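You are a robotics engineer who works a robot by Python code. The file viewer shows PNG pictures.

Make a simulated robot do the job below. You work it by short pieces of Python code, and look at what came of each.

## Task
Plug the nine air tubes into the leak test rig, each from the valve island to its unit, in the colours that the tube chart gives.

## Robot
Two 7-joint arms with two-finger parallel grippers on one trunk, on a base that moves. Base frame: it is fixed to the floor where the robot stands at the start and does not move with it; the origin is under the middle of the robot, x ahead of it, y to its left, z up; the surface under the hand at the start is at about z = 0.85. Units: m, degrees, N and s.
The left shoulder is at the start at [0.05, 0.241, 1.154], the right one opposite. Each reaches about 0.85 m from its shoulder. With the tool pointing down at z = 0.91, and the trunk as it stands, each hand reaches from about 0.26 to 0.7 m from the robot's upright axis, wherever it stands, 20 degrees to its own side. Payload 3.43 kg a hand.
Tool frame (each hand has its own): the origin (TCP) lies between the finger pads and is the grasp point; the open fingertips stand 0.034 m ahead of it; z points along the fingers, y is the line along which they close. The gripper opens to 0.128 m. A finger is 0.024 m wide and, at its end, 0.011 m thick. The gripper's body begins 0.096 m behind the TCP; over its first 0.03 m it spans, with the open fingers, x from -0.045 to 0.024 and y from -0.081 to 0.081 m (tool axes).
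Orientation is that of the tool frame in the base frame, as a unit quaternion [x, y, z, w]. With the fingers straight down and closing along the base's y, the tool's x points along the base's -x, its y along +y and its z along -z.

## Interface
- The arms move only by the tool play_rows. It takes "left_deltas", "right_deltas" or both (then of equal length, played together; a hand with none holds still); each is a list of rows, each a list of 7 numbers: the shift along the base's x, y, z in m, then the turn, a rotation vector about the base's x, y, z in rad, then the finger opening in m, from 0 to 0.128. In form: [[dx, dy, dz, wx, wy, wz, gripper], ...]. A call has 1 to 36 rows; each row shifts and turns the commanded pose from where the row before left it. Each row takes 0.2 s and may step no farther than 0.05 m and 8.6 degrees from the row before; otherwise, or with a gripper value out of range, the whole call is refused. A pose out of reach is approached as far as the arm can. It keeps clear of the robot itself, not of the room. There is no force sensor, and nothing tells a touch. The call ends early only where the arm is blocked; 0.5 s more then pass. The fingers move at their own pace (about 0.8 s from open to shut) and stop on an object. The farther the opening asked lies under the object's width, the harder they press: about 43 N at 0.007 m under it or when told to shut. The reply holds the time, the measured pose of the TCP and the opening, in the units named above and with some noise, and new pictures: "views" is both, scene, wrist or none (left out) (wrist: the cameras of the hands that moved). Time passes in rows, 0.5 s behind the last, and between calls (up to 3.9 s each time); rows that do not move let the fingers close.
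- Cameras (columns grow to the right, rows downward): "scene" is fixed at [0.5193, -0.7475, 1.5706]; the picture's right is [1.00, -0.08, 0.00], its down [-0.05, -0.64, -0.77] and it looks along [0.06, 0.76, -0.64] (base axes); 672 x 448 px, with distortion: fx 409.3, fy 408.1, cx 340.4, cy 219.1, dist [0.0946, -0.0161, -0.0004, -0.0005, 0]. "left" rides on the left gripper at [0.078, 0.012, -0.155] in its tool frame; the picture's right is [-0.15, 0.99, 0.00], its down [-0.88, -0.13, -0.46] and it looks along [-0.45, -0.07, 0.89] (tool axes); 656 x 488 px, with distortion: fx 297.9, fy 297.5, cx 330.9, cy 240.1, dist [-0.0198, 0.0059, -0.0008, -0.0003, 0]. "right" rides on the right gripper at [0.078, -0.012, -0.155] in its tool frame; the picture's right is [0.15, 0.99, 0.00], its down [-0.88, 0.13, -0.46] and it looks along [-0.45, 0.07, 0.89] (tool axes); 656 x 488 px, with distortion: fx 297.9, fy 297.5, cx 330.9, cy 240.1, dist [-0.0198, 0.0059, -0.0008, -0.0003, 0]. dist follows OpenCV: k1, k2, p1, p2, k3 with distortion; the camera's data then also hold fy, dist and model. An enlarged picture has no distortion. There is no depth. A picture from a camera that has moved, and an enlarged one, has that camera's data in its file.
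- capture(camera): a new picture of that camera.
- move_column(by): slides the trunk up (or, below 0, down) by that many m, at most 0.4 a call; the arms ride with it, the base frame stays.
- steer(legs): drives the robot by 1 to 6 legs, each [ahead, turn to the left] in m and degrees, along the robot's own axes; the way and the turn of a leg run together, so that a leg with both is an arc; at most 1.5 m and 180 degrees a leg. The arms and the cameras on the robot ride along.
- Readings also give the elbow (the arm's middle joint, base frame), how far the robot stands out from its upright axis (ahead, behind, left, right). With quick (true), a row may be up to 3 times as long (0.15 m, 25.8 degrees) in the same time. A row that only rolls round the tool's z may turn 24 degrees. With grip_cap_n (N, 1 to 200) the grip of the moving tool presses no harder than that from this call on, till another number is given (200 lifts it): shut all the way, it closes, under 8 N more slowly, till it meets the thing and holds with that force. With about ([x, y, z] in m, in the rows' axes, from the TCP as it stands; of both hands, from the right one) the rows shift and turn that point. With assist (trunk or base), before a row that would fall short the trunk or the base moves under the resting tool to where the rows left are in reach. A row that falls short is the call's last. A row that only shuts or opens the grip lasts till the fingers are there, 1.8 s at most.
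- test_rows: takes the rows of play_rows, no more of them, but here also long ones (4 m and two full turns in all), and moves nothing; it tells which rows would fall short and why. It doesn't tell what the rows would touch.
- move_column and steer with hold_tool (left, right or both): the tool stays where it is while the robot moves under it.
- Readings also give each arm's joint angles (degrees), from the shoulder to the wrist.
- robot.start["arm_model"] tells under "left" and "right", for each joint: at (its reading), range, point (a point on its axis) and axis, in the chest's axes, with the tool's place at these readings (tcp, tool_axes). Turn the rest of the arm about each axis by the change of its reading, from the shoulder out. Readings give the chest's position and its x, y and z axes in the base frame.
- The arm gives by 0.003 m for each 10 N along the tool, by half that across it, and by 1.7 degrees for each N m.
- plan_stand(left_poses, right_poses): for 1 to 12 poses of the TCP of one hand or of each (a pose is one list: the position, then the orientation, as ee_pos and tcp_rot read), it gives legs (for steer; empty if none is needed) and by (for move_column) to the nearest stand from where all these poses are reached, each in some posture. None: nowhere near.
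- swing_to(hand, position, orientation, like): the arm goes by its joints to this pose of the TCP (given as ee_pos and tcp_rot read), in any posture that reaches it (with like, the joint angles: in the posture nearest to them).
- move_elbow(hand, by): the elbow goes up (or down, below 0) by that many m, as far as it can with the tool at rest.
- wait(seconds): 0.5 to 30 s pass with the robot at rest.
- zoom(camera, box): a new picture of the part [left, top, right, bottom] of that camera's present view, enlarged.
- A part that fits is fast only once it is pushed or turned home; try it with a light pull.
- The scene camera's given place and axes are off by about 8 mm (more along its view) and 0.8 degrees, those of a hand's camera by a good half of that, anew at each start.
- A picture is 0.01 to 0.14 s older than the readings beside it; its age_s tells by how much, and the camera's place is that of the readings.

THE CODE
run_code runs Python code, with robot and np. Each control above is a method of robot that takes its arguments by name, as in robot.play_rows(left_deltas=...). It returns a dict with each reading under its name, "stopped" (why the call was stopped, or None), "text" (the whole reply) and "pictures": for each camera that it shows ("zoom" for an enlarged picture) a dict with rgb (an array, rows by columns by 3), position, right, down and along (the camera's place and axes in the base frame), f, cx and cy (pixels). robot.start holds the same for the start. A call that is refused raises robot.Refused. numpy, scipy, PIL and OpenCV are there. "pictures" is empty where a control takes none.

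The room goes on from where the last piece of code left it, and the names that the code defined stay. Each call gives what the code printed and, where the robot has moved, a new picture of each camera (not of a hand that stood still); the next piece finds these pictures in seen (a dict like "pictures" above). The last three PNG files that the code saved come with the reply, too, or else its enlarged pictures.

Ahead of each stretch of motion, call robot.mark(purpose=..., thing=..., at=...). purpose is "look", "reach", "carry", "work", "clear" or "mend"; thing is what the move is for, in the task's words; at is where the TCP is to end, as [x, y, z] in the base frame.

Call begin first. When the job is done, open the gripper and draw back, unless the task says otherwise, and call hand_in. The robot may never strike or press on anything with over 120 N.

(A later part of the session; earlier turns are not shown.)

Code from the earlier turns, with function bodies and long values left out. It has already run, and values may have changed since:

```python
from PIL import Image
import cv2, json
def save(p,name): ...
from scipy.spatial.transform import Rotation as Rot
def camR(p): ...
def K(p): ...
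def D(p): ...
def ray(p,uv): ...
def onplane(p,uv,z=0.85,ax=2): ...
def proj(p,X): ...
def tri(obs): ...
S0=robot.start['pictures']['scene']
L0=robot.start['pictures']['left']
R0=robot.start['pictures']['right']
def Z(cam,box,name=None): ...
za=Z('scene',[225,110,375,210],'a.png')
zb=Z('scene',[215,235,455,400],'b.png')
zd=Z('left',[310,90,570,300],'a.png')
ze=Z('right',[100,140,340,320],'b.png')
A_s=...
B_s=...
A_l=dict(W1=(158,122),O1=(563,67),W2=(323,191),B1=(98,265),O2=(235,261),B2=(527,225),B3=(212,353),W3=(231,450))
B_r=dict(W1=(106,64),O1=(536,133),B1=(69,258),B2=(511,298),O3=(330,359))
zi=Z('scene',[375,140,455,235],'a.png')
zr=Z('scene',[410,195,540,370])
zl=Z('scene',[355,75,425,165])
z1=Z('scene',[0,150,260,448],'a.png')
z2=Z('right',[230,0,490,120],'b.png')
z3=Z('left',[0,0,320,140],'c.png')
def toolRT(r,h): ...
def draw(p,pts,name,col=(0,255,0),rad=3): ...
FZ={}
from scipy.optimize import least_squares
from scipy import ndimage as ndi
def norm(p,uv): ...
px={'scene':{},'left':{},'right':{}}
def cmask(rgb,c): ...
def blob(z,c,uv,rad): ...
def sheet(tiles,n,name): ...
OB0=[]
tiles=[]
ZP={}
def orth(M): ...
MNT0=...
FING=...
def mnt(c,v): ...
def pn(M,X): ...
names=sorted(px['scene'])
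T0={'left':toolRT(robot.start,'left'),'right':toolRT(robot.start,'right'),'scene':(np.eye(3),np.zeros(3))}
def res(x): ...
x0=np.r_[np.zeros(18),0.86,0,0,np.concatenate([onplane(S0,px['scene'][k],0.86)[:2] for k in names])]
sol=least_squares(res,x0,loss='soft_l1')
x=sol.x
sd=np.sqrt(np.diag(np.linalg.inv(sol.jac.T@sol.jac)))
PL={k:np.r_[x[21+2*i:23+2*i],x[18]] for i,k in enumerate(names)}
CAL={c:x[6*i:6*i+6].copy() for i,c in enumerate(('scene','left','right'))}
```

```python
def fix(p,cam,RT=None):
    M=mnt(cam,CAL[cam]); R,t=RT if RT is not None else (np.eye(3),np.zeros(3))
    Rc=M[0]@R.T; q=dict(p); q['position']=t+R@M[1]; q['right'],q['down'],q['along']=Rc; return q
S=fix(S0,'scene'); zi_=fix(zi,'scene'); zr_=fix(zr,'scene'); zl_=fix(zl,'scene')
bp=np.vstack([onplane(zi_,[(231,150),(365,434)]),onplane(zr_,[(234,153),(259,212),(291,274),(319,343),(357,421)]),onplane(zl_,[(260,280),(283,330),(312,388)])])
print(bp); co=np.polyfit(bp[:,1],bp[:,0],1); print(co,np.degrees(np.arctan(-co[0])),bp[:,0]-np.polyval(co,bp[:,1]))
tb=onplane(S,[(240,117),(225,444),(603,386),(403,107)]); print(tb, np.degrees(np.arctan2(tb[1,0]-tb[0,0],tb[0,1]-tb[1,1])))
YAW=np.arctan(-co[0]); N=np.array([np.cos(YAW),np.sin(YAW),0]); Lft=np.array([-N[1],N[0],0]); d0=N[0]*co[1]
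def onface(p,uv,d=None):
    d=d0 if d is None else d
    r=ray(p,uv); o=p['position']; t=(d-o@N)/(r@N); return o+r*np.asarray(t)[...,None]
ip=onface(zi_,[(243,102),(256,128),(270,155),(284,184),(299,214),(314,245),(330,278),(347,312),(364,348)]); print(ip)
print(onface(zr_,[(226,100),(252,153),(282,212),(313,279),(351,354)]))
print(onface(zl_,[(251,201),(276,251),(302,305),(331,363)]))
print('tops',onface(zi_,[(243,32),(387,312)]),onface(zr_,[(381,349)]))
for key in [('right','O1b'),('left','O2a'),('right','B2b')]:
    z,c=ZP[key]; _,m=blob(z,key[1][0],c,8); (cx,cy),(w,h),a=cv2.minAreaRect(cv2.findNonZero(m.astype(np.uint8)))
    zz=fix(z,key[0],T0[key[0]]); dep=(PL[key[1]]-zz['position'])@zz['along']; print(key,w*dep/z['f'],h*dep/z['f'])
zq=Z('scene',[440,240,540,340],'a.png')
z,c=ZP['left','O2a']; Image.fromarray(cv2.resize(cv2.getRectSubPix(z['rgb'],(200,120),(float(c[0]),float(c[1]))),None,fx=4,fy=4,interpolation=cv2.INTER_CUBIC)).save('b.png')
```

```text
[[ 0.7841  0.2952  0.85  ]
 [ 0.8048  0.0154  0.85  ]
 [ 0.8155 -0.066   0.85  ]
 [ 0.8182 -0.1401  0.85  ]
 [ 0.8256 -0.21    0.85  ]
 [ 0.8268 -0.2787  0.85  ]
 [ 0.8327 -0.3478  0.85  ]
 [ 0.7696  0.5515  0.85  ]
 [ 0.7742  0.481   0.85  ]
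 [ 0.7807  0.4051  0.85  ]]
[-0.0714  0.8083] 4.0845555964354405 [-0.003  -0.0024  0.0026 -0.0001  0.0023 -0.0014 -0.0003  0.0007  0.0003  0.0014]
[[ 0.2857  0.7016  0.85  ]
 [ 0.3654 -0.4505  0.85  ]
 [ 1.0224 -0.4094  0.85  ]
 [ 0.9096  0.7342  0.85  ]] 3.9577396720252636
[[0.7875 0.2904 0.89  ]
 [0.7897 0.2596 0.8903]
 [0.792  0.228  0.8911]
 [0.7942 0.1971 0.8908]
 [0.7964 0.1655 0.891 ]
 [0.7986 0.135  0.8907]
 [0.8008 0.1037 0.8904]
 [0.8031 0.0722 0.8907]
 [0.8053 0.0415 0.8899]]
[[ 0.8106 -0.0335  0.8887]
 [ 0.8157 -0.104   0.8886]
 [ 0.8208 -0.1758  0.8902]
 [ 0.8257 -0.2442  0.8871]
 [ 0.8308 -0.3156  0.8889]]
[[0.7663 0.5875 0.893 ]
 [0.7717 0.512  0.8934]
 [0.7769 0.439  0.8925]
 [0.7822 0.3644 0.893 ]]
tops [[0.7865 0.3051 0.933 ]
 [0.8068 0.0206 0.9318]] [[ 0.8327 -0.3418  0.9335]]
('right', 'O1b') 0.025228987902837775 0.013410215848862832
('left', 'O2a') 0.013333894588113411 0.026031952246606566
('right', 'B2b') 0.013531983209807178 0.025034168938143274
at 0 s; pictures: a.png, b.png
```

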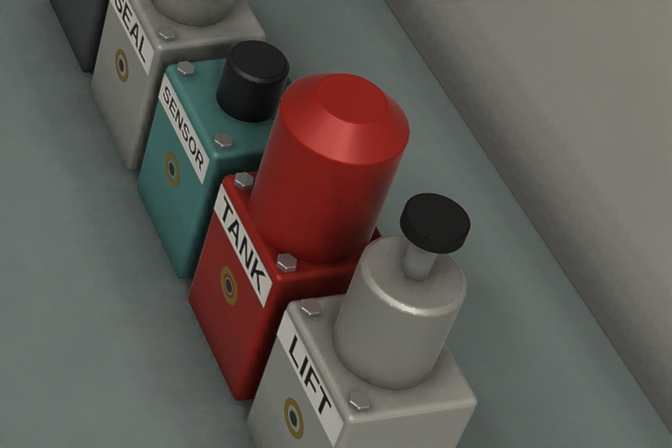

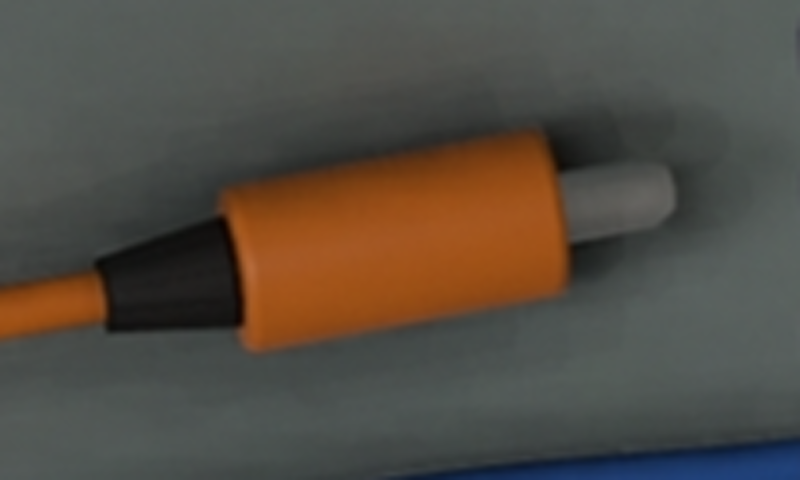

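```python
z=Z('right',[260,210,370,280],'a.png')
z=Z('scene',[275,205,335,300],'b.png')
Lc=fix(L0,'left',T0['left']); Rc=fix(R0,'right',T0['right'])
print('wall foot L',onplane(Lc,[(449,5),(450,80)],0.0),'R',onplane(Rc,[(543,5),(510,140)],0.0))
print('waist',tri([(fix(z2,'right',T0['right']),(459,76)),(fix(z3,'left',T0['left']),(246,24))]))
print('waist2',tri([(fix(z2,'right',T0['right']),(390,45)),(fix(z3,'left',T0['left']),(128,36))]))
print('knee',tri([(fix(z2,'right',T0['right']),(380,222)),(fix(z3,'left',T0['left']),(550,156))]),tri([(fix(z2,'right',T0['right']),(145,184)),(fix(z3,'left',T0['left']),(362,188))]))
Image.fromarray(cv2.resize(R0['rgb'],None,fx=2,fy=2,interpolation=cv2.INTER_CUBIC)).save('c.png')
```

```text
wall foot L [[0.0503 0.771  0.    ]
 [0.3009 0.7809 0.    ]] R [[-0.1723  0.7499  0.    ]
 [ 0.3102  0.8304  0.    ]]
waist (array([0.1388, 0.0773, 0.9538]), [array([ 0.3, -0.8]), array([0.3, 0.7])])
waist2 (array([0.1435, 0.0376, 0.9927]), [array([-1.9,  6.4]), array([-2.8, -5.6])])
knee (array([0.1744, 0.1348, 0.421 ]), [array([-0.2,  0.6]), array([-0.1, -0.5])]) (array([ 0.1756, -0.1301,  0.4251]), [array([ 0.3, -1.8]), array([0.3, 1.4])])
at 0 s; pictures: a.png, b.png, c.png
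```

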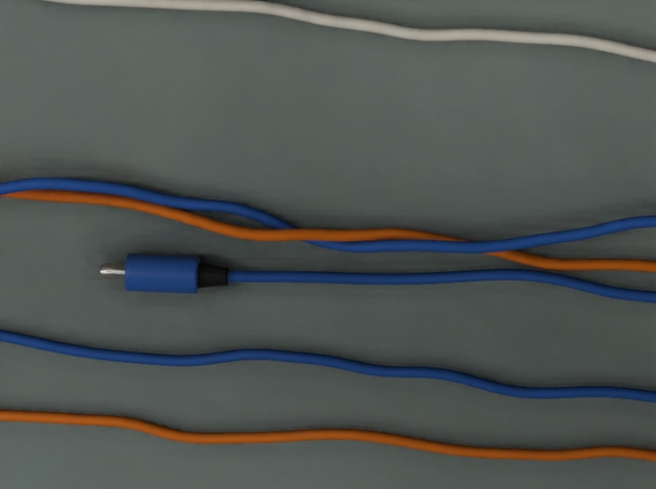

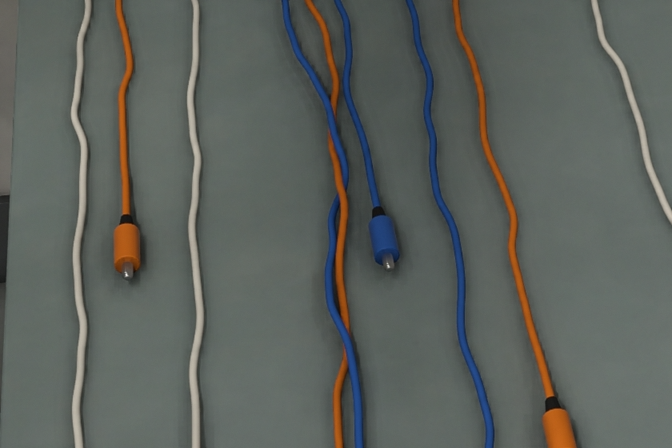

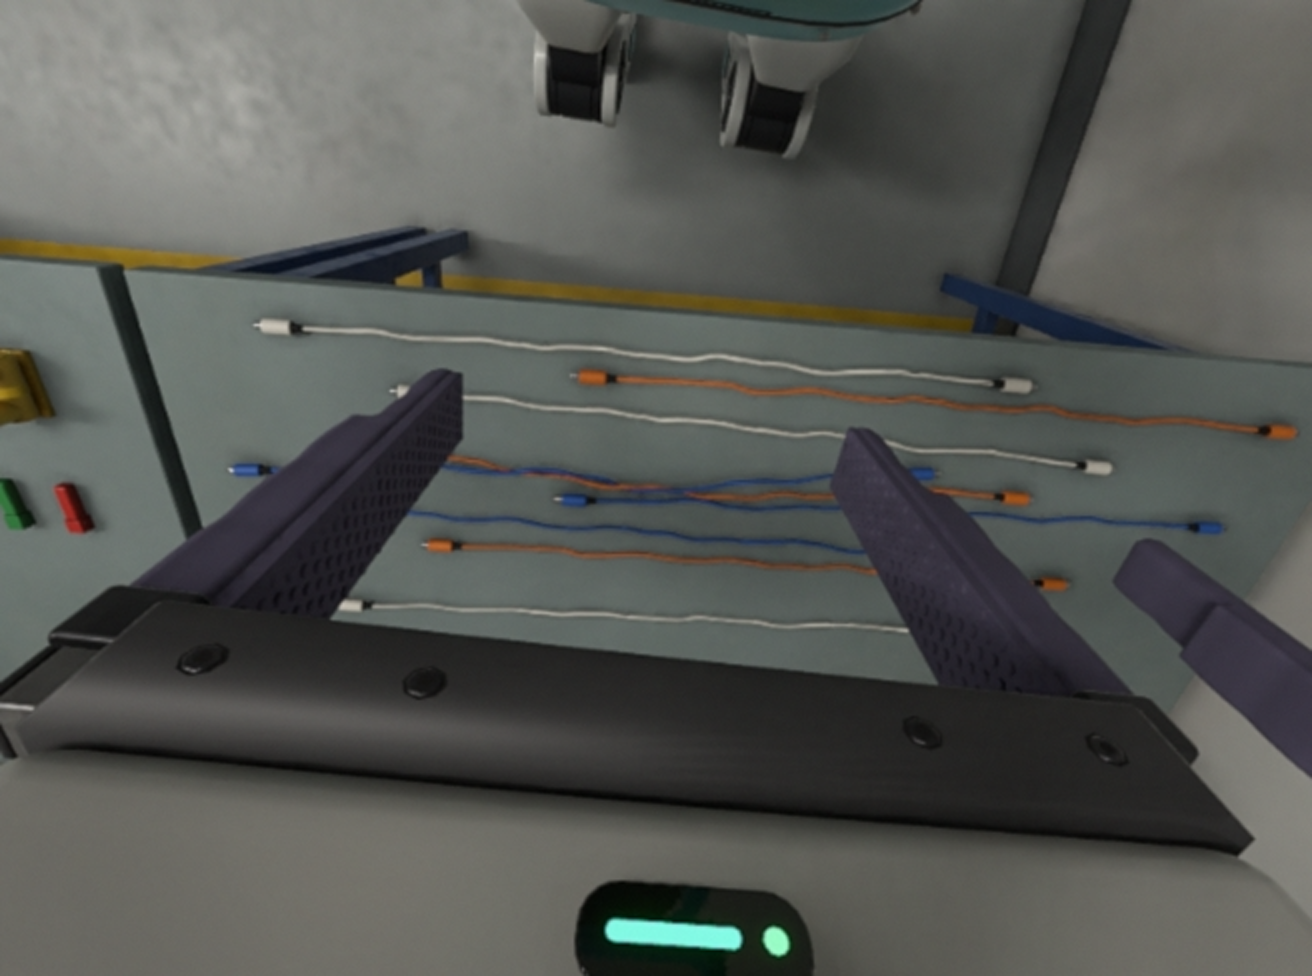

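```python
AM=robot.start['arm_model']; UP=np.array([0,0,1.])
def fk(h,q):
    m=AM[h]; R=np.eye(3); t=np.zeros(3); pts=[]; axs=[]
    for i in range(7):
        a=np.array(m['axis'][i]); a/=np.linalg.norm(a); p=np.array(m['point'][i])
        pts.append(R@p+t); axs.append(R@a)
        Ri=Rot.from_rotvec(a*np.radians(q[i]-m['at'][i])).as_matrix()
        t=R@(p-Ri@p)+t; R=R@Ri
    return R@orth(np.array(m['tool_axes']).T), R@np.array(m['tcp'])+t, np.array(pts), np.array(axs)
def ik(h,R,t,q0):
    rg=np.array(AM[h]['range']); q=np.array(q0,float); mid=rg.mean(1); half=(rg[:,1]-rg[:,0])/2
    for it in range(150):
        Rq,tq,pts,axs=fk(h,q); e=np.r_[t-tq,0.3*Rot.from_matrix(R@Rq.T).as_rotvec()]
        J=np.vstack([np.cross(axs,tq-pts).T,0.3*axs.T])
        Jp=J.T@np.linalg.inv(J@J.T+1e-4*np.eye(6))
        g=-((q-mid)/half)**5*0.08
        dq=np.degrees(Jp@e+(np.eye(7)-Jp@J)@g*(it<110)); dq*=min(1,10/max(1e-9,np.abs(dq).max()))
        q=np.clip(q+dq,rg[:,0]+1,rg[:,1]-1)
    return q,np.linalg.norm(e),pts
def toolR(a,th):
    a=np.array(a,float); a[2]=0; a/=np.linalg.norm(a); th=np.radians(th)
    z=a*np.sin(th)-UP*np.cos(th); x=-a*np.cos(th)-UP*np.sin(th); return np.c_[x,np.cross(z,x),z]
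PORT={}
for i in range(9): PORT['P%d'%(i+1)]=ip[i].copy()
for k,p in zip(['VENT','SEAL','SENSOR','TANK','LIFT'],onface(zr_,[(226,100),(252,153),(282,212),(313,279),(351,354)])): PORT[k]=p
for k,p in zip(['CLAMP','GAUGE','FILTER','FILL'],onface(zl_,[(251,201),(276,251),(302,305),(331,363)])): PORT[k]=p
def uv(p): return np.array([p@N,p@Lft,p[2]])
def fromuv(u,v,z): return u*N+v*Lft+z*UP
def rel(R,t,bu,bv,hd=0,cz=1.1544):
    B=Rot.from_euler('z',YAW+np.radians(hd)).as_matrix(); return B.T@R,B.T@(t-fromuv(bu,bv,cz))
def survey(bu,bv,th,cz=1.1544):
    print('base',bu,bv,'tilt',th,cz)
    for h,ks in (('left',['CLAMP','FILL','P2','P6','P9','W3a','B2a','B1a','W1a','O1a']),('right',['P1','P3','P5','VENT','LIFT','W3b','B1b','B2b','W1b','O1b'])):
        for k in ks:
            if k in PORT: R=toolR(N,th); t=PORT[k]-0.012*N-0.034*R[:,2]
            else: R=toolR(Lft*(1 if h=='left' else -1),th); t=PL[k]-0.034*R[:,2]
            q,e,pts=ik(h,*rel(R,t,bu,bv,0,cz),AM[h]['at'])
            print(h[0],k,np.round(q),round(e,4),'elbow',np.round(pts[3],2),'wrist',np.round(pts[5],2))
survey(0.16,0.09,30)
```

```text
base 0.16 0.09 tilt 30 1.1544
l CLAMP [-56. 129.  29.  80. 110. -34.  17.] 0.0 elbow [0.23 0.48 0.1 ] wrist [ 0.5   0.44 -0.03]
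l FILL [-65. 146.  48.  93.  81. -46.  64.] 0.0038 elbow [0.3 0.4 0.1] wrist [ 0.5   0.22 -0.03]
l P2 [-65. 146.  58.  91.  77. -54.  76.] 0.1335 elbow [0.3 0.4 0.1] wrist [0.5  0.2  0.02]
l P6 [-65. 146.  64.  90.  74. -61.  88.] 0.2846 elbow [0.3  0.4  0.11] wrist [0.5  0.19 0.06]
l P9 [-65. 146.  68.  89.  73. -65.  98.] 0.3987 elbow [0.3  0.4  0.11] wrist [0.5  0.18 0.08]
l W3a [-65. 146.  54.  88.  94. -87. 152.] 0.1362 elbow [0.3 0.4 0.1] wrist [0.51 0.22 0.01]
l B2a [-37. 118.  12. 123.  73. -78. 142.] 0.0 elbow [0.16 0.51 0.11] wrist [ 0.35  0.36 -0.06]
l B1a [-65. 146.  61. 125.  98. -88. 171.] 0.096 elbow [0.3 0.4 0.1] wrist [ 0.35  0.13 -0.01]
l W1a [-65. 146.  58. 143.  94. -87. 171.] 0.1255 elbow [0.3 0.4 0.1] wrist [ 0.25  0.14 -0.03]
l O1a [ 23. 108. -48. 142.  60. -84. 140.] 0.0 elbow [0.03 0.54 0.08] wrist [ 0.24  0.37 -0.06]
r P1 [  89.  -22.  -98.   36. -111.   71. -115.] 0.0116 elbow [ 0.33 -0.11 -0.01] wrist [ 0.5   0.14 -0.03]
r P3 [  93.   -8. -101.   58. -110.   70. -108.] 0.0 elbow [ 0.35 -0.18  0.01] wrist [ 0.5   0.08 -0.03]
r P5 [  95.    4. -103.   71. -111.   69. -106.] 0.0 elbow [ 0.36 -0.24  0.02] wrist [ 0.5   0.02 -0.03]
r VENT [  92.   37.  -99.   92. -115.   66. -118.] 0.0 elbow [ 0.31 -0.41  0.01] wrist [ 0.5  -0.18 -0.03]
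r LIFT [  84.   64.  -88.   77.  -99.   58. -165.] 0.0 elbow [ 0.2  -0.51 -0.01] wrist [ 0.5  -0.46 -0.03]
r W3b [  95.   47. -110.   86. -108.   94.  -49.] 0.0 elbow [ 0.28 -0.45  0.01] wrist [ 0.52 -0.29 -0.06]
r B1b [  82.   81.  -94.  122. -120.  101.  -49.] 0.0 elbow [ 0.12 -0.54 -0.01] wrist [ 0.35 -0.36 -0.06]
r B2b [ 106.   16. -118.  112.  -84.   93.    0.] 0.0 elbow [ 0.34 -0.31  0.07] wrist [ 0.36 -0.04 -0.06]
r W1b [  56.   95.  -79.  143. -123.  104.  -30.] 0.0758 elbow [ 0.04 -0.55  0.01] wrist [ 0.24 -0.34 -0.08]
r O1b [ 108.    7. -117.  131.  -78.   87.   26.] 0.0 elbow [ 0.35 -0.26  0.09] wrist [ 0.23 -0.03 -0.06]
at 0 s; pictures: none, as the robot has not moved
```

```python
rng=np.random.default_rng(0)
R=toolR(N,30); t=PORT['P6']-0.012*N-0.034*R[:,2]
rg=np.array(AM['left']['range']); found=[]
for i in range(40):
    q,e,pts=ik('left',*rel(R,t,0.16,0.09),rng.uniform(rg[:,0],rg[:,1]))
    if e<1e-3 and not any(np.abs(q-f).max()<25 for f in found): found.append(q); print(np.round(q),np.round(pts[3],2))
```

```text
[  92.    6.  -99.   72. -114.   71. -107.] [0.36 0.25 0.01]
[ 65.  -0. -57.  72.  29. -93.  53.] [ 0.34  0.22 -0.12]
[ 90.   6. -96.  72.  63. -74.  72.] [ 0.36  0.25 -0.  ]
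at 0 s; pictures: none, as the robot has not moved
```

```python
Q0=[92,20,-100,80,-110,75,-90]
def survey(bu,bv,th,cz=1.1544,hd=0):
    print('base',bu,bv,'tilt',th,cz)
    for h,ks in (('left',['CLAMP','P9','W3a','O3a','B3a','B2a','B1a','O2a','W2a','W1a','O1a']),('right',['P1','P3','LIFT','W3b','B1b','B2b','O2b','W2b','W1b','O1b'])):
        for k in ks:
            if k in PORT: R=toolR(N,th); t=PORT[k]-0.012*N-0.034*R[:,2]
            else: R=toolR(Lft*(1 if h=='left' else -1),th); t=PL[k]-0.034*R[:,2]
            q,e,pts=ik(h,*rel(R,t,bu,bv,hd,cz),Q0)
            print(h[0],k,np.round(q),round(e,4),'elbow',np.round(pts[3],2),'wrist',np.round(pts[5],2))
survey(0.16,0.11,30)
def virt(R,t,bu,bv,hd=0):
    R,t=rel(R,t,bu,bv,hd,0); return list(np.r_[t,Rot.from_matrix(R).as_quat()])
def gp(k,th=30):
    if k in PORT: R=toolR(N,th); return R,PORT[k]-0.012*N-0.034*R[:,2]
    R=toolR(Lft*(1 if k[-1]=='a' else -1),th); return R,PL[k]-0.034*R[:,2]
for h,ks in (('left',['CLAMP','P9','W3a','B2a','B1a','W2a','W1a','O1a']),('right',['P1','P3','LIFT','B2b','W2b','W1b','O1b'])):
    for k in ks:
        r=robot.plan_stand(**{h+'_poses':[virt(*gp(k),0.16,0.11)]}); print(h,k,r['text'])
```

```text
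base 0.16 0.11 tilt 30 1.1544
l CLAMP [  88.   62.  -93.   83. -102.   58. -156.] 0.0 elbow [ 0.21  0.51 -0.01] wrist [ 0.5   0.42 -0.03]
l P9 [  91.  -18. -100.   44. -110.   70. -112.] 0.0 elbow [0.34 0.13 0.  ] wrist [ 0.5  -0.13 -0.03]
l W3a [  99.   19. -115.   82.  -93.   95.  -29.] 0.0 elbow [0.35 0.32 0.04] wrist [ 0.51  0.09 -0.06]
l O3a [ 101.   44. -116.  109. -101.   97.  -26.] 0.0 elbow [0.28 0.44 0.04] wrist [ 0.43  0.2  -0.06]
l B3a [ 104.   24. -118.  107.  -89.   95.  -10.] 0.0 elbow [0.33 0.35 0.06] wrist [ 0.41  0.09 -0.06]
l B2a [  85.   78.  -98.  124. -118.  102.  -43.] 0.0 elbow [ 0.13  0.54 -0.01] wrist [ 0.35  0.34 -0.06]
l B1a [ 107.    9. -117.  117.  -79.   90.   12.] 0.0 elbow [0.35 0.27 0.08] wrist [ 0.31  0.01 -0.06]
l O2a [ 106.   31. -120.  126.  -91.   95.    2.] 0.0 elbow [0.32 0.39 0.06] wrist [ 0.33  0.12 -0.06]
l W2a [ 103.   50. -120.  139. -101.  101.   -2.] 0.0 elbow [0.26 0.47 0.04] wrist [ 0.29  0.19 -0.06]
l W1a [ 107.   15. -119.  141.  -83.   88.   30.] 0.0 elbow [0.34 0.31 0.08] wrist [ 0.21  0.08 -0.06]
l O1a [  53.  100.  -74.  143. -123.   96.  -41.] 0.0069 elbow [0.03 0.55 0.02] wrist [ 0.24  0.36 -0.06]
r P1 [  91.  -17. -100.   45. -110.   70. -112.] 0.0 elbow [ 0.34 -0.13  0.  ] wrist [ 0.5   0.12 -0.03]
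r P3 [  94.   -4. -102.   63. -110.   70. -107.] 0.0 elbow [ 0.36 -0.2   0.02] wrist [ 0.5   0.06 -0.03]
r LIFT [  85.   65.  -89.   74.  -97.   57. -169.] 0.0 elbow [ 0.2  -0.51 -0.01] wrist [ 0.5  -0.48 -0.03]
r W3b [  95.   49. -109.   86. -110.   94.  -52.] 0.0 elbow [ 0.27 -0.46  0.01] wrist [ 0.52 -0.31 -0.06]
r B1b [  79.   83.  -91.  120. -121.   99.  -52.] 0.0 elbow [ 0.11 -0.55 -0.01] wrist [ 0.35 -0.38 -0.06]
r B2b [ 106.   20. -119.  114.  -86.   93.   -1.] 0.0 elbow [ 0.34 -0.33  0.07] wrist [ 0.36 -0.06 -0.06]
r O2b [  92.   71. -107.  132. -114.  105.  -29.] 0.0 elbow [ 0.17 -0.53 -0.  ] wrist [ 0.33 -0.28 -0.06]
r W2b [ 100.   60. -118.  143. -106.  105.   -4.] 0.0131 elbow [ 0.22 -0.5   0.02] wrist [ 0.27 -0.22 -0.07]
r W1b [  49.  100.  -72.  143. -124.   98.  -34.] 0.0656 elbow [ 0.03 -0.55  0.03] wrist [ 0.24 -0.36 -0.07]
r O1b [ 107.   11. -118.  134.  -80.   88.   26.] 0.0 elbow [ 0.35 -0.28  0.08] wrist [ 0.23 -0.05 -0.06]
left CLAMP legs: []
by: 0.0
left P9 legs: [[0.0, -45.0], [0.1061, 0.0], [0.0, 45.0]]
by: 0.0
left W3a legs: []
by: 0.0
left B2a legs: []
by: 0.0
left B1a legs: []
by: 0.0
left W2a legs: []
by: 0.0
left W1a legs: [[-0.075, 0.0]]
by: 0.0
left O1a legs: []
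by: 0.0
right P1 legs: [[0.0, 45.0], [0.1061, 0.0], [0.0, -45.0]]
by: 0.0
right P3 legs: [[0.075, 0.0]]
by: 0.0
right LIFT legs: [[0.075, 0.0]]
by: 0.0
right B2b legs: []
by: 0.0
right W2b legs: [[0.0, -90.0], [0.075, 0.0], [0.0, 90.0]]
by: 0.0
right W1b legs: [[0.0, -90.0], [-0.075, 0.0], [0.0, 90.0]]
by: 0.0
right O1b legs: []
by: 0.0
at 0 s; pictures: scene
```

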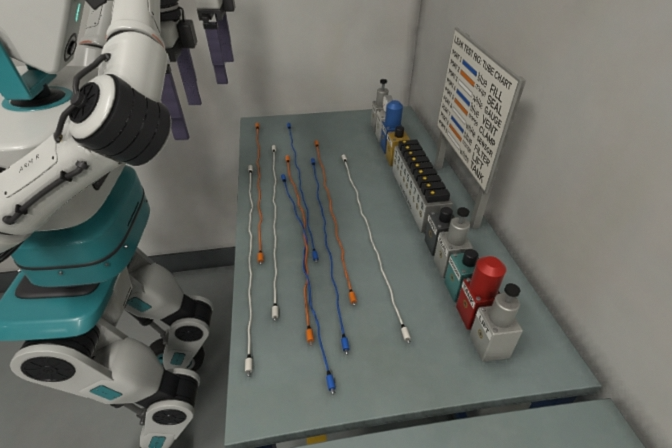

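```python
def delta(Ra,ta,Rb,tb,g): return list(np.r_[tb-ta,Rot.from_matrix(Rb@Ra.T).as_rotvec(),g])
def vpose(R,t,bu,bv,hd=0,dz=0):
    R,t=rel(R,t,bu,bv,hd,0); return R,t-dz*UP
Rr,tr=toolRT(robot.start,'right')
for k in ['P7','P5','P3','P1','TANK','LIFT','B2b','W2b','W1b','O1b']:
    R,t=vpose(*gp(k),0.16,0.11)
    r=robot.test_rows(right_deltas=[delta(Rr,tr,R,t+0.1*UP,0.03),[0,0,-0.1,0,0,0,0.03]]); print(k,r['text'],'\n')
print(r.keys())
```

```text
P7 every row is in reach 

P5 every row is in reach 

P3 every row is in reach 

P1 right hand would fall short: row 1 (row 1: the arm would meet the robot's body; short by 0.009 m and 1.0 degrees; another posture of the arm reaches the last pose; with assist the robot looks for a place from which the rows are in reach) 

TANK every row is in reach 

LIFT every row is in reach 

B2b every row is in reach 

W2b right hand would fall short: row 1, 2 (row 1: joint 4 at its end (1 is at the shoulder); short by 0.048 m and 11.0 degrees; the last pose is in reach with the trunk moved by 0.05 m; with assist the robot looks for a place from which the rows are in reach) 

W1b right hand would fall short: row 1, 2 (row 1: joint 4 at its end (1 is at the shoulder); short by 0.192 m and 35.0 degrees; the last pose is in reach with the trunk moved by -0.2 m; with assist the robot looks for a place from which the rows are in reach) 

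O1b every row is in reach 

dict_keys(['stopped', 'text', 'every row is in reach', 'pictures'])
at 0 s; pictures: scene
```

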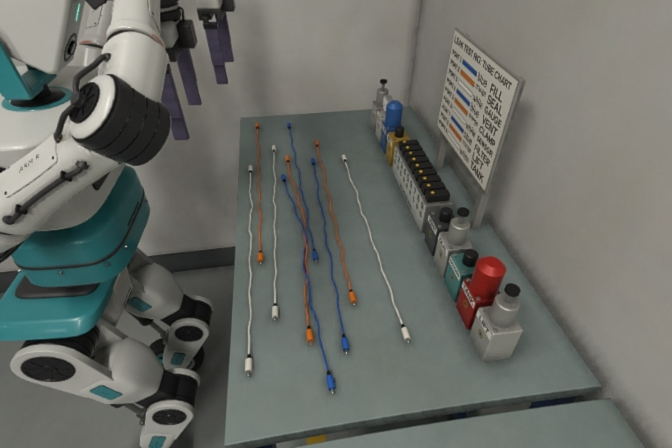

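```python
BU,BV=0.16,0.11
Rg,tg=gp('W3a'); Rv,tv=vpose(Rg,tg+np.array([-0.10,0,0.16]),BU,BV); print(tv)
qL,e,_=ik('left',Rv,tv-np.array([0,0,1.1544]),Q0); print(qL,e)
qa=np.array(AM['left']['at'])
for s in np.linspace(0,1,11):
    R,t,pts,_=fk('left',qa+(qL-qa)*s); print(round(s,1),'tcp',np.round(t+[0,0,1.154],2),'wrist',np.round(pts[5]+[0,0,1.154],2),'elbow',np.round(pts[3]+[0,0,1.154],2))
def drive(legs,x=0,y=0,h=0):
    out=[]
    for a,tn in legs:
        for i in range(200):
            h+=np.radians(tn)/400; x+=a/200*np.cos(h); y+=a/200*np.sin(h); h+=np.radians(tn)/400; out.append((x,y,h))
    return np.array(out)
goal=fromuv(BU,BV,0); print(goal)
for H in (55,60,65,70):
    s=least_squares(lambda v:drive([[v[0],H],[v[1],np.degrees(YAW)-H]])[-1,:2]-goal[:2],[0.05,0.15]); print(H,s.x,s.cost)
```

```text
[0.4081 0.217  1.0462]
[ 128.4806   25.8778 -118.1059  106.4936  -69.9172  101.3897  -22.1865] 1.0740685744432716e-16
0.0 tcp [0.34 0.28 1.21] wrist [0.34 0.28 1.45] elbow [0.11 0.46 1.37]
0.1 tcp [0.43 0.38 1.23] wrist [0.32 0.38 1.44] elbow [0.06 0.5  1.33]
0.2 tcp [0.49 0.48 1.26] wrist [0.3  0.46 1.4 ] elbow [0.04 0.53 1.27]
0.3 tcp [0.54 0.53 1.29] wrist [0.31 0.5  1.34] elbow [0.04 0.55 1.21]
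0.4 tcp [0.57 0.49 1.32] wrist [0.34 0.5  1.29] elbow [0.07 0.55 1.16]
0.5 tcp [0.58 0.38 1.34] wrist [0.38 0.46 1.25] elbow [0.12 0.54 1.13]
0.6 tcp [0.54 0.21 1.34] wrist [0.42 0.39 1.24] elbow [0.17 0.52 1.13]
0.7 tcp [0.45 0.06 1.27] wrist [0.44 0.3  1.24] elbow [0.23 0.49 1.15]
0.8 tcp [0.37 0.01 1.14] wrist [0.44 0.21 1.25] elbow [0.27 0.46 1.2 ]
0.9 tcp [0.36 0.08 1.04] wrist [0.42 0.14 1.25] elbow [0.29 0.41 1.26]
1.0 tcp [0.41 0.22 1.05] wrist [0.41 0.1  1.25] elbow [0.28 0.36 1.33]
[0.1518 0.1211 0.    ]
55 [-0.8909  1.0836] 1.0262356053492183e-16
60 [-0.6509  0.8473] 7.138511003973408e-18
65 [-0.4063  0.6065] 1.3551534773448823e-18
70 [-0.157  0.361] 1.4392481115253273e-19
at 0 s; pictures: none, as the robot has not moved
```

```python
z1_=fix(z1,'scene')
for zz in (0.7,0.75,0.8,0.85):
    print(zz,'hip cover',onplane(z1_,[(155,262),(13,278),(178,190)],zz).round(3).tolist(),'hip motor',onplane(z1_,[(88,324)],zz).round(3).tolist())
for zz in (0.9,0.95,1.0): print(zz,'waist',onplane(z1_,[(180,178),(52,200),(228,95)],zz).round(3).tolist())
print(onplane(z1_,[(262,400)],0.42))
```

```text
0.7 hip cover [[-0.007, -0.079, 0.7], [-0.222, -0.089, 0.7], [-0.018, 0.08, 0.7]] hip motor [[-0.069, -0.184, 0.7]]
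0.75 hip cover [[0.024, -0.117, 0.75], [-0.179, -0.127, 0.75], [0.013, 0.032, 0.75]] hip motor [[-0.035, -0.216, 0.75]]
0.8 hip cover [[0.054, -0.155, 0.8], [-0.136, -0.165, 0.8], [0.044, -0.016, 0.8]] hip motor [[-0.001, -0.249, 0.8]]
0.85 hip cover [[0.084, -0.194, 0.85], [-0.093, -0.203, 0.85], [0.075, -0.063, 0.85]] hip motor [[0.033, -0.281, 0.85]]
0.9 waist [[0.102, -0.087, 0.9], [-0.061, -0.114, 0.9], [0.124, 0.097, 0.9]]
0.95 waist [[0.133, -0.137, 0.95], [-0.017, -0.161, 0.95], [0.153, 0.034, 0.95]]
1.0 waist [[0.165, -0.186, 1.0], [0.026, -0.208, 1.0], [0.183, -0.029, 1.0]]
[[ 0.1156 -0.1886  0.42  ]]
at 0 s; pictures: none, as the robot has not moved
```

```python
from scipy.spatial.transform import Slerp
from scipy.interpolate import PchipInterpolator
CMD={h:list(toolRT(robot.start,h)) for h in('left','right')}
for h in CMD: CMD[h][0]=Rot.from_quat([0,1,0,0]).as_matrix()
GR={'left':0.128,'right':0.128}; LOG=[]; LAST={'r':robot.start}
def traj(h,wps,step=0.04,ang=7.5):
    """wps: list of (R,t,g); returns a function s->(R,t,g) and the rows needed"""
    Rs=[CMD[h][0]]+[w[0] for w in wps]; ts=np.array([CMD[h][1]]+[w[1] for w in wps]); gs=[GR[h]]+[w[2] for w in wps]
    c=[max(np.linalg.norm(ts[i+1]-ts[i])/step,np.degrees(Rot.from_matrix(Rs[i+1]@Rs[i].T).magnitude())/ang,0.3) for i in range(len(wps))]
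    s=np.r_[0,np.cumsum(c)]; tot=s[-1]; s/=tot
    P=PchipInterpolator(s,ts) if len(wps)>1 else (lambda u: ts[0]+(ts[1]-ts[0])*u); SL=Slerp(s,Rot.from_matrix(np.array(Rs)))
    return (lambda u:(SL(min(max(u,0),1)).as_matrix(),P(u),float(np.interp(u,s,gs)))),tot
def ease(n):
    v=np.minimum(1,np.minimum((np.arange(n)+1)/2.0,(n-np.arange(n))/2.5)); return np.cumsum(v)/v.sum()
def mkrows(plan,step=0.04,ang=7.5,nmin=1):
    F={h:traj(h,w,step,ang) for h,w in plan.items()}
    n=max(nmin,int(np.ceil(max(f[1] for f in F.values())+1.0)))
    while True:
        rows={};ok=True
        for h,(f,_) in F.items():
            R,t=CMD[h]; rr=[]
            for u in ease(n):
                R2,t2,g=f(u); rr.append([float(a) for a in delta(R,t,R2,t2,g)]); R,t=R2,t2
            a=np.array(rr); ok&=np.linalg.norm(a[:,:3],axis=1).max()<min(0.049,step*1.25) and np.degrees(np.linalg.norm(a[:,3:6],axis=1).max())<8.5
            rows[h]=rr
        if ok: return rows
        n+=1
def play(rows,views='both',quiet=False,**kw):
    n=len(next(iter(rows.values())))
    for i in range(0,n,36):
        part={h:rr[i:i+36] for h,rr in rows.items()}
        r=robot.play_rows(**{h+'_deltas':rr for h,rr in part.items()},views=views,**kw)
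        for h,rr in part.items():
            for a in rr:
                CMD[h][0]=Rot.from_rotvec(a[3:6]).as_matrix()@CMD[h][0]; CMD[h][1]=CMD[h][1]+np.array(a[:3]); GR[h]=a[6]
        LAST['r']=r; LOG.append((r,{h:(CMD[h][0].copy(),CMD[h][1].copy()) for h in CMD}))
        if r['stopped']: print('STOPPED',r['stopped'],r['text']); break
    if not quiet: report(r,rows)
    return r
def report(r,hs=('left','right')):
    for h in hs:
        R,t=toolRT(r,h)
        print(h,'t=%.1f'%r['time'],'uvz',uv(t),'err mm',np.round(uv(t-CMD[h][1])*1000,1),'deg',np.round(np.degrees(Rot.from_matrix(R@CMD[h][0].T).as_rotvec()),2),'g',r[h+'_gripper_width'],'q',np.round(r[h+'_joint angles']).astype(int).tolist())
def test(rows):
    n=len(next(iter(rows.values()))); 
    if n>36:
        k=int(np.ceil(n/36)); new={}
        for h,rr in rows.items():
            new[h]=[]
            for i in range(0,n,k):
                a=np.array(rr[i:i+k]); Rm=np.eye(3)
                for b in a: Rm=Rot.from_rotvec(b[3:6]).as_matrix()@Rm
                new[h].append([float(v) for v in np.r_[a[:,:3].sum(0),Rot.from_matrix(Rm).as_rotvec(),a[-1,6]]])
        rows=new
    r=robot.test_rows(**{h+'_deltas':rr for h,rr in rows.items()}); ok=r['text'].startswith('every row')
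    if not ok: print(r['text'])
    return ok
def resync(r,hs=('left','right')):
    for h in hs: CMD[h]=list(toolRT(r,h))
    LAST['r']=r
Rg,tg=gp('W3b'); Rv,tv=vpose(Rg,tg+np.array([-0.08,0,0.17]),BU,BV)
rows=mkrows({'right':[(Rv,tv,0.036)]},step=0.045); print(len(rows['right']),tv)
if test(rows):
    robot.mark(purpose='reach',thing='white tube, right plug',at=tv.tolist())
    r=play(rows); print(r['text'])
```

```text
14 [ 0.4358 -0.4208  1.0562]
right t=3.2 uvz [ 0.4059 -0.45    1.0562] err mm [1.2 0.8 0. ] deg [ 0.18 -0.06 -0.23] g 0.0355 q [134, 55, -127, 104, -90, 104, -51]
time: 3.2
left_ee_pos: [0.3396, 0.2798, 1.2133]
left_tcp_rot: [0.0, 1.0, 0.0, 0.001]
left_gripper_width: 0.1278
left_joint angles: [-12.1, 133.1, 45.9, 102.0, 138.4, -102.7, 40.4]
left_elbow: [0.1119, 0.4576, 1.3704]
right_ee_pos: [0.4369, -0.4199, 1.0562]
right_tcp_rot: [0.685, 0.682, -0.182, 0.182]
right_gripper_width: 0.0355
right_joint angles: [134.0, 54.6, -127.2, 104.3, -89.6, 104.4, -51.1]
right_elbow: [0.1963, -0.4843, 1.2814]
right joints allow a turn about the tool's z of: [220.0, -120.0]
trunk travel left (down, up): [-0.325, 0.076]
robot x, y, heading: [-0.002, -0.003, 0.1]
stands out: [0.501, 0.28, 0.532, 0.557]
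chest position: [-0.0002, -0.0001, 1.1542]
chest axes: [[1.0, 0.0, -0.0001], [0.0, 1.0, 0.0], [0.0001, 0.0, 1.0]]
at 3 s; pictures: scene, right
```

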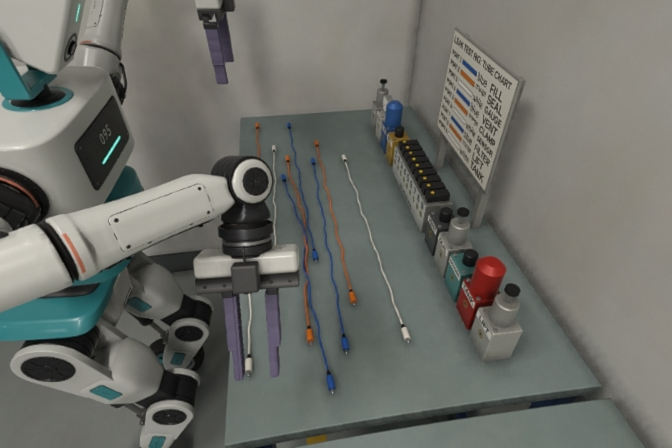

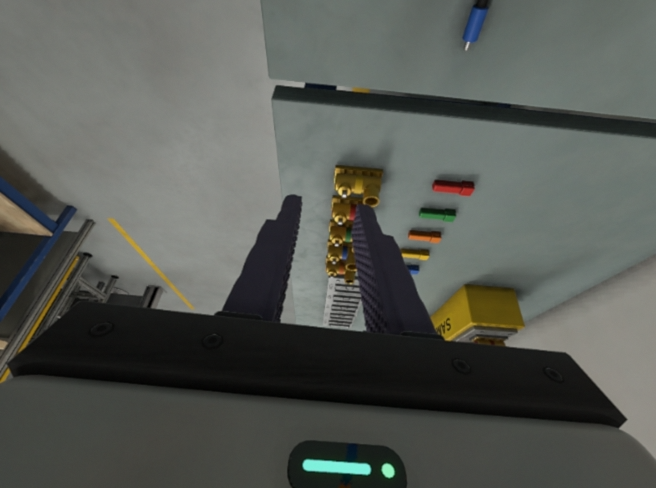

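```python
VIEWS=[]
def keep(r,h,tag,pic=None):
    p=pic if pic is not None else r['pictures'][h]
    VIEWS.append(dict(h=h,tag=tag,p=p,RT=toolRT(r,h),cmd=(CMD[h][0].copy(),CMD[h][1].copy()))); return VIEWS[-1]
p=r['pictures']['right']; R,t=toolRT(r,'right'); print('cam in tool',R.T@(p['position']-t),camR(p)@R)
keep(r,'right','hover0')
zB1=Z('right',[425,0,535,82]); keep(r,'right','hover0_B1b',zB1)
zF=Z('right',[275,165,385,247]); keep(r,'right','hover0_f',zF)
Rg,tg=gp('W3a'); Rv,tv=vpose(Rg,tg+np.array([-0.08,0,0.17]),BU,BV)
qL,e,_=ik('left',Rv,tv-np.array([0,0,1.1544]),Q0)
robot.mark(purpose='reach',thing='white tube, left plug',at=tv.tolist())
try:
    r=robot.swing_to(hand='left',position=tv.tolist(),orientation=Rot.from_matrix(Rv).as_quat().tolist(),like=[float(a) for a in qL])
    CMD['left']=[Rv,tv]; LAST['r']=r; report(r); print(r['text'])
except robot.Refused as ex: print('refused',ex)
```

```text
cam in tool [ 0.0762 -0.0112 -0.155 ] [[ 0.147   0.9892 -0.0022]
 [-0.8809  0.1299 -0.4552]
 [-0.45    0.0688  0.8905]]
refused it found no way there; nothing moved
at 3 s; pictures: scene, 138_zoom.png, 139_zoom.png
```

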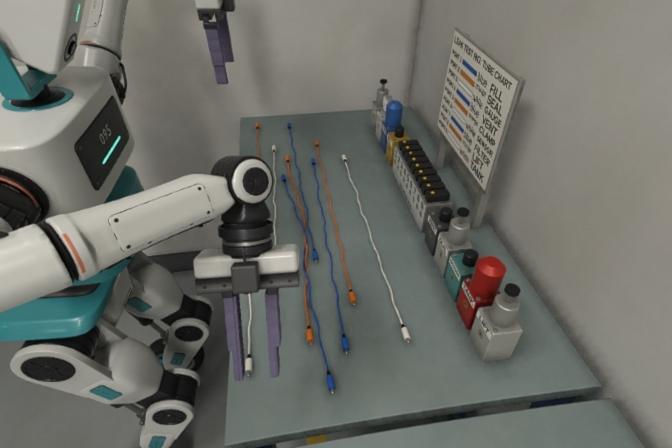

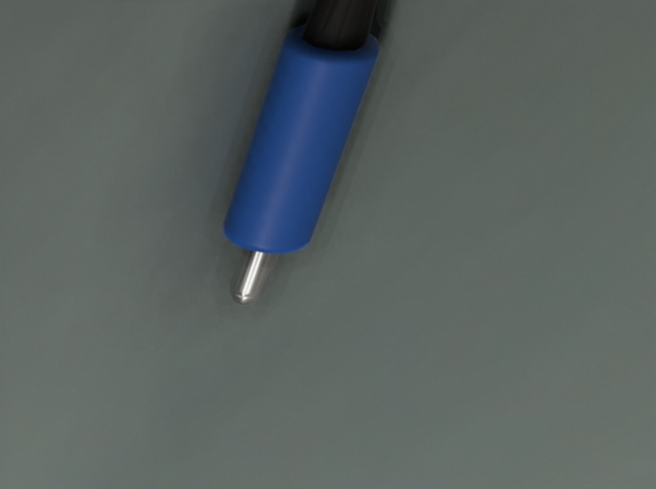

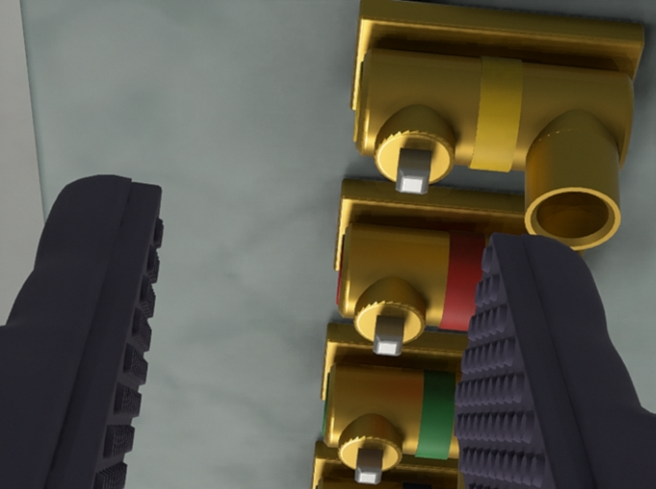

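```python
from scipy.optimize import minimize
qa=np.array(LAST['r']['left_joint angles'])
def swing_eval(qt,n=13,q0=None):
    q0=qa if q0 is None else q0
    P=np.array([fk('left',q0+(qt-q0)*s)[1] for s in np.linspace(0,1,n)]); a,b=P[0],P[-1]; d=b-a
    s=np.clip((P-a)@d/(d@d+1e-9),0,1); dev=np.linalg.norm(P-a-s[:,None]*d,axis=1)
    return dev.max(),min(a[2],b[2])-P[:,2].min(),P
tvc=tv-np.array([0,0,1.1544])
def cost(qt):
    dev,sink,P=swing_eval(qt); R,t,pts,_=fk('left',qt)
    return np.linalg.norm(t-tvc)**2+(0.2*Rot.from_matrix(R@Rv.T).magnitude())**2+30*max(0,dev-0.18)**2+30*max(0,sink-0.03)**2+30*max(0,-0.15-t[2])**2
b=[(40,160),(-10,100),(-140,-40),(30,135),(-150,60),(25,108),(-160,120)]
best=[]
for i in range(6):
    q0=np.clip(qL+rng.normal(0,25,7)*(i>0),[x[0] for x in b],[x[1] for x in b])
    s=minimize(lambda v:cost(v*50),q0/50,bounds=[(x/50,y/50) for x,y in b],method='SLSQP',options=dict(maxiter=60)); q=s.x*50
    R,t,pts,_=fk('left',q); best.append((s.fun,q)); print(round(s.fun,4),np.round(q),swing_eval(q)[:2],t+[0,0,1.154],np.degrees(Rot.from_matrix(R@Rv.T).magnitude()),R[:,2])
```

```text
0.2552 [ 120.   32. -104.  135.  -51.  108.  -21.] (np.float64(0.26016152859230246), np.float64(0.0)) [0.2142 0.2334 1.0285] 35.85080579907165 [-0.2476  0.5671 -0.7856]
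0.1107 [ 160.   48. -129.  111. -103.  105.  -61.] (np.float64(0.1979932123340409), np.float64(0.03428174970714218)) [0.4571 0.4124 1.2686] 35.71889022465317 [ 0.4773  0.6971 -0.5351]
0.252 [ 137.   42. -117.  135.  -36.   89.  -12.] (np.float64(0.2573149835296837), np.float64(0.0)) [0.1841 0.1957 1.0386] 31.99617364476572 [-0.442   0.185  -0.8777]
0.235 [107.  29. -91. 135. -40. 108.  25.] (np.float64(0.25171584715436646), np.float64(0.0)) [0.1595 0.2    1.0359] 25.465922189361212 [-0.4252  0.5042 -0.7517]
0.2407 [101.  26. -78. 135. -36. 108.  23.] (np.float64(0.2503689623409917), np.float64(0.0)) [0.1432 0.174  1.0558] 27.55699836837949 [-0.4247  0.417  -0.8035]
0.2355 [107.  29. -90. 135. -42. 108.  25.] (np.float64(0.25295403317278053), np.float64(0.0)) [0.1663 0.197  1.0338] 23.11781066773084 [-0.3909  0.4915 -0.7782]
at 3 s; pictures: none, as the robot has not moved
```

```python
def cost2(qm):
    d1,s1,P1=swing_eval(qm,9); d2,s2,P2=swing_eval(qL,9,qm)
    L=sum(np.linalg.norm(np.diff(P,axis=0),axis=1).sum() for P in(P1,P2))
    return L+0.002*(np.abs(qm-qa).max()+np.abs(qL-qm).max())+100*sum(max(0,d-0.15)**2 for d in(d1,d2))+100*sum(max(0,s-0.02)**2 for s in(s1,s2))+100*max(0,-0.13-min(P1[:,2].min(),P2[:,2].min()))**2+100*max(0,max(P1[:,1].max(),P2[:,1].max())-0.55)**2+100*max(0,0.28-min(P1[:,0].min(),P2[:,0].min()))**2
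b=[(0,160),(-10,130),(-140,60),(30,135),(-150,150),(-100,100),(-160,120)]
best=[]
for i in range(5):
    q0=np.clip((qa+qL)/2+rng.normal(0,20,7)*(i>0),[x[0] for x in b],[x[1] for x in b])
    s=minimize(lambda v:cost2(v*50),q0/50,bounds=[(x/50,y/50) for x,y in b],method='SLSQP',options=dict(maxiter=60)); q=s.x*50
    R,t,pts,_=fk('left',q); best.append((s.fun,q)); print(round(s.fun,4),np.round(q),np.round(swing_eval(q)[:2],3),np.round(swing_eval(qL,13,q)[:2],3),t+[0,0,1.154],R[:,2])
qm=min(best,key=lambda a:a[0])[1]
for q0,q1 in((qa,qm),(qm,qL)):
    for s in np.linspace(0,1,5):
        R,t,pts,_=fk('left',q0+(q1-q0)*s); print('tcp',np.round(t+[0,0,1.154],2),'wrist',np.round(pts[5]+[0,0,1.154],2),'elbow',np.round(pts[3]+[0,0,1.154],2))
```

```text
1.3105 [ 34. 130. -18. 135.  36.   0.   7.] [0.114 0.006] [0.155 0.034] [0.4506 0.2813 1.2613] [ 0.9048 -0.4008 -0.144 ]
1.3105 [ 34. 130. -18. 135.  36.   0.  13.] [0.114 0.006] [0.155 0.034] [0.4502 0.2823 1.2621] [ 0.9057 -0.3996 -0.1414]
1.4506 [ 11. 130. -31. 135.  34.   2. -15.] [0.153 0.   ] [0.16  0.034] [0.4312 0.3286 1.0241] [ 0.719  -0.341  -0.6056]
1.7525 [120.  69. -88. 135. 101. -22.   1.] [0.105 0.022] [0.164 0.019] [0.3877 0.0504 1.2587] [ 0.454  -0.878  -0.1518]
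1.4508 [ 11. 130. -31. 135.  34.   2.  47.] [0.152 0.   ] [0.16  0.034] [0.4314 0.3286 1.0243] [ 0.7191 -0.3409 -0.6055]
tcp [0.34 0.28 1.21] wrist [0.34 0.28 1.45] elbow [0.11 0.46 1.37]
tcp [0.44 0.35 1.22] wrist [0.32 0.3  1.42] elbow [0.07 0.46 1.37]
tcp [0.5  0.38 1.26] wrist [0.3  0.33 1.38] elbow [0.03 0.47 1.36]
tcp [0.5  0.36 1.29] wrist [0.27 0.36 1.34] elbow [-0.01  0.48  1.35]
tcp [0.45 0.28 1.26] wrist [0.24 0.38 1.3 ] elbow [-0.04  0.48  1.33]
tcp [0.45 0.28 1.26] wrist [0.24 0.38 1.3 ] elbow [-0.04  0.48  1.33]
tcp [0.42 0.24 1.26] wrist [0.28 0.43 1.24] elbow [0.01 0.55 1.2 ]
tcp [0.38 0.13 1.18] wrist [0.37 0.36 1.21] elbow [0.14 0.54 1.15]
tcp [0.35 0.1  1.05] wrist [0.43 0.22 1.23] elbow [0.26 0.47 1.21]
tcp [0.43 0.22 1.06] wrist [0.43 0.1  1.26] elbow [0.28 0.35 1.33]
at 3 s; pictures: none, as the robot has not moved
```

```python
qm=np.array([34,128,-20,132,30,8,7.]); print(swing_eval(qm)[:2],swing_eval(qL,13,qm)[:2])
Rm,tm,_,_=fk('left',qm); tm=tm+np.array([0,0,1.1544])
def swing(h,R,t,q):
    r=robot.swing_to(hand=h,position=[float(a) for a in t],orientation=Rot.from_matrix(R).as_quat().tolist(),like=[float(a) for a in q])
    CMD[h]=[R.copy(),t.copy()]; LAST['r']=r; report(r,[h]); print(r['stopped']); return r
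robot.mark(purpose='reach',thing='white tube, left plug',at=tv.tolist())
try:
    r=swing('left',Rm,tm,qm)
    r=swing('left',Rv,tv,qL); print(r['text'])
except robot.Refused as ex: print('refused',ex)
```

```text
(np.float64(0.1304318647231589), np.float64(0.00522700838384893)) (np.float64(0.14623435281827368), np.float64(0.03561121731291808))
left t=6.4 uvz [0.468  0.2424 1.264 ] err mm [ 1.2 -1.  -0.4] deg [ 0.25  0.13 -0.24] g 0.1278 q [34, 129, -20, 132, 32, 8, 6]
None
left t=10.4 uvz [0.4423 0.1841 1.0561] err mm [-0.  -0.5 -0.1] deg [ 0.16  0.04 -0.16] g 0.1278 q [130, 23, -121, 101, -69, 100, -27]
None
time: 10.4
left_ee_pos: [0.4281, 0.2151, 1.0561]
left_tcp_rot: [-0.682, 0.684, 0.184, 0.184]
left_gripper_width: 0.1278
left_joint angles: [130.4, 23.2, -121.0, 101.1, -68.7, 100.3, -27.0]
left_elbow: [0.2791, 0.3462, 1.3354]
right_ee_pos: [0.4368, -0.4194, 1.0565]
right_tcp_rot: [0.683, 0.683, -0.182, 0.182]
right_gripper_width: 0.0355
right_joint angles: [134.2, 54.5, -127.4, 104.6, -89.6, 104.3, -51.1]
right_elbow: [0.1988, -0.4856, 1.2811]
trunk travel left (down, up): [-0.325, 0.076]
robot x, y, heading: [-0.002, -0.003, 0.1]
stands out: [0.51, 0.28, 0.415, 0.557]
chest position: [-0.0001, -0.0001, 1.1544]
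chest axes: [[1.0, 0.0, -0.0002], [0.0, 1.0, 0.0], [0.0002, 0.0, 1.0]]
at 10 s; pictures: scene, left
```

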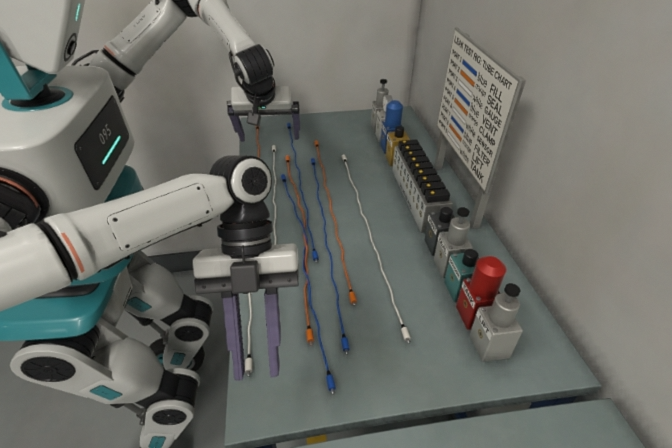

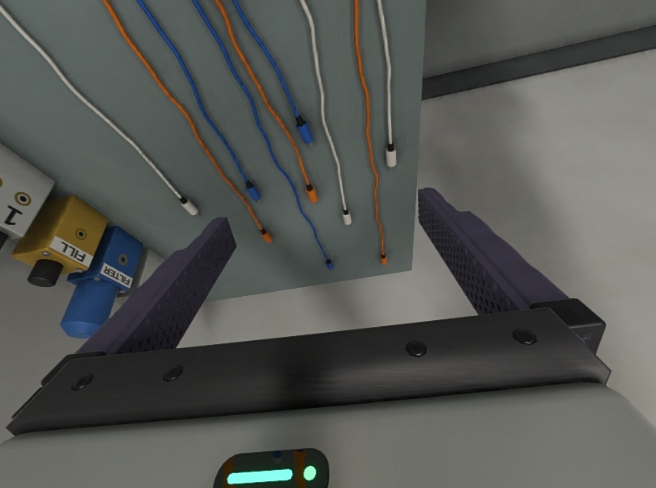

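```python
r=LAST['r']; pL=seen['left']; R,t=toolRT(r,'left'); print('cam in tool',R.T@(pL['position']-t),camR(pL)@R)
SZ={'scene':(672,448),'left':(656,488),'right':(656,488)}
def ZA(cam,c,w=110):
    W,H=SZ[cam]; hh=w*H/W
    x0=min(max(c[0]-w/2,0),W-w);y0=min(max(c[1]-hh/2,0),H-hh)
    return Z(cam,[x0,y0,x0+w,y0+hh])
Lc=fix(pL,'left',(R,t)); H1={}
for k in ['P1','FILL','FILTER']+[n for n in names if n[-1]=='a']:
    X=PORT[k] if k in PORT else PL[k]; c=proj(Lc,X); z=ZA('left',c); H1[k]=keep(r,'left','hover0_'+k,z); print(k,c.round(1),proj(fix(z,'left',(R,t)),X).round(1))
Image.fromarray(np.hstack([draw(fix(H1[k]['p'],'left',(R,t)),PORT[k],None) for k in ('P1','FILL')])).save('a.png')
Image.fromarray(np.hstack([draw(fix(H1[k]['p'],'left',(R,t)),PL[k],None) for k in ('W3a','B1a')])).save('b.png')
```

```text
cam in tool [ 0.0761  0.0112 -0.1555] [[-0.1464  0.9892 -0.0005]
 [-0.8809 -0.1306 -0.4549]
 [-0.45   -0.0661  0.8905]]
P1 [ 27.7 199. ] [165.5 244.4]
FILL [ 81.8 234.4] [327.5 246.4]
FILTER [123.3 259.3] [331. 245.]
B1a [304.  133.5] [328.1 244.9]
B2a [328.9 266.3] [326.9 245.9]
B3a [252.1 193.5] [329.7 244.9]
O1a [382.6 261.1] [324.6 244.4]
O2a [311.  195.9] [327.9 243.9]
O3a [265.7 237.9] [327.1 243.3]
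W1a [389.8 159.1] [325.5 245.4]
W2a [345.8 219.2] [326.7 245.5]
W3a [188.7 208.6] [327.8 245.1]
at 10 s; pictures: a.png, b.png
```

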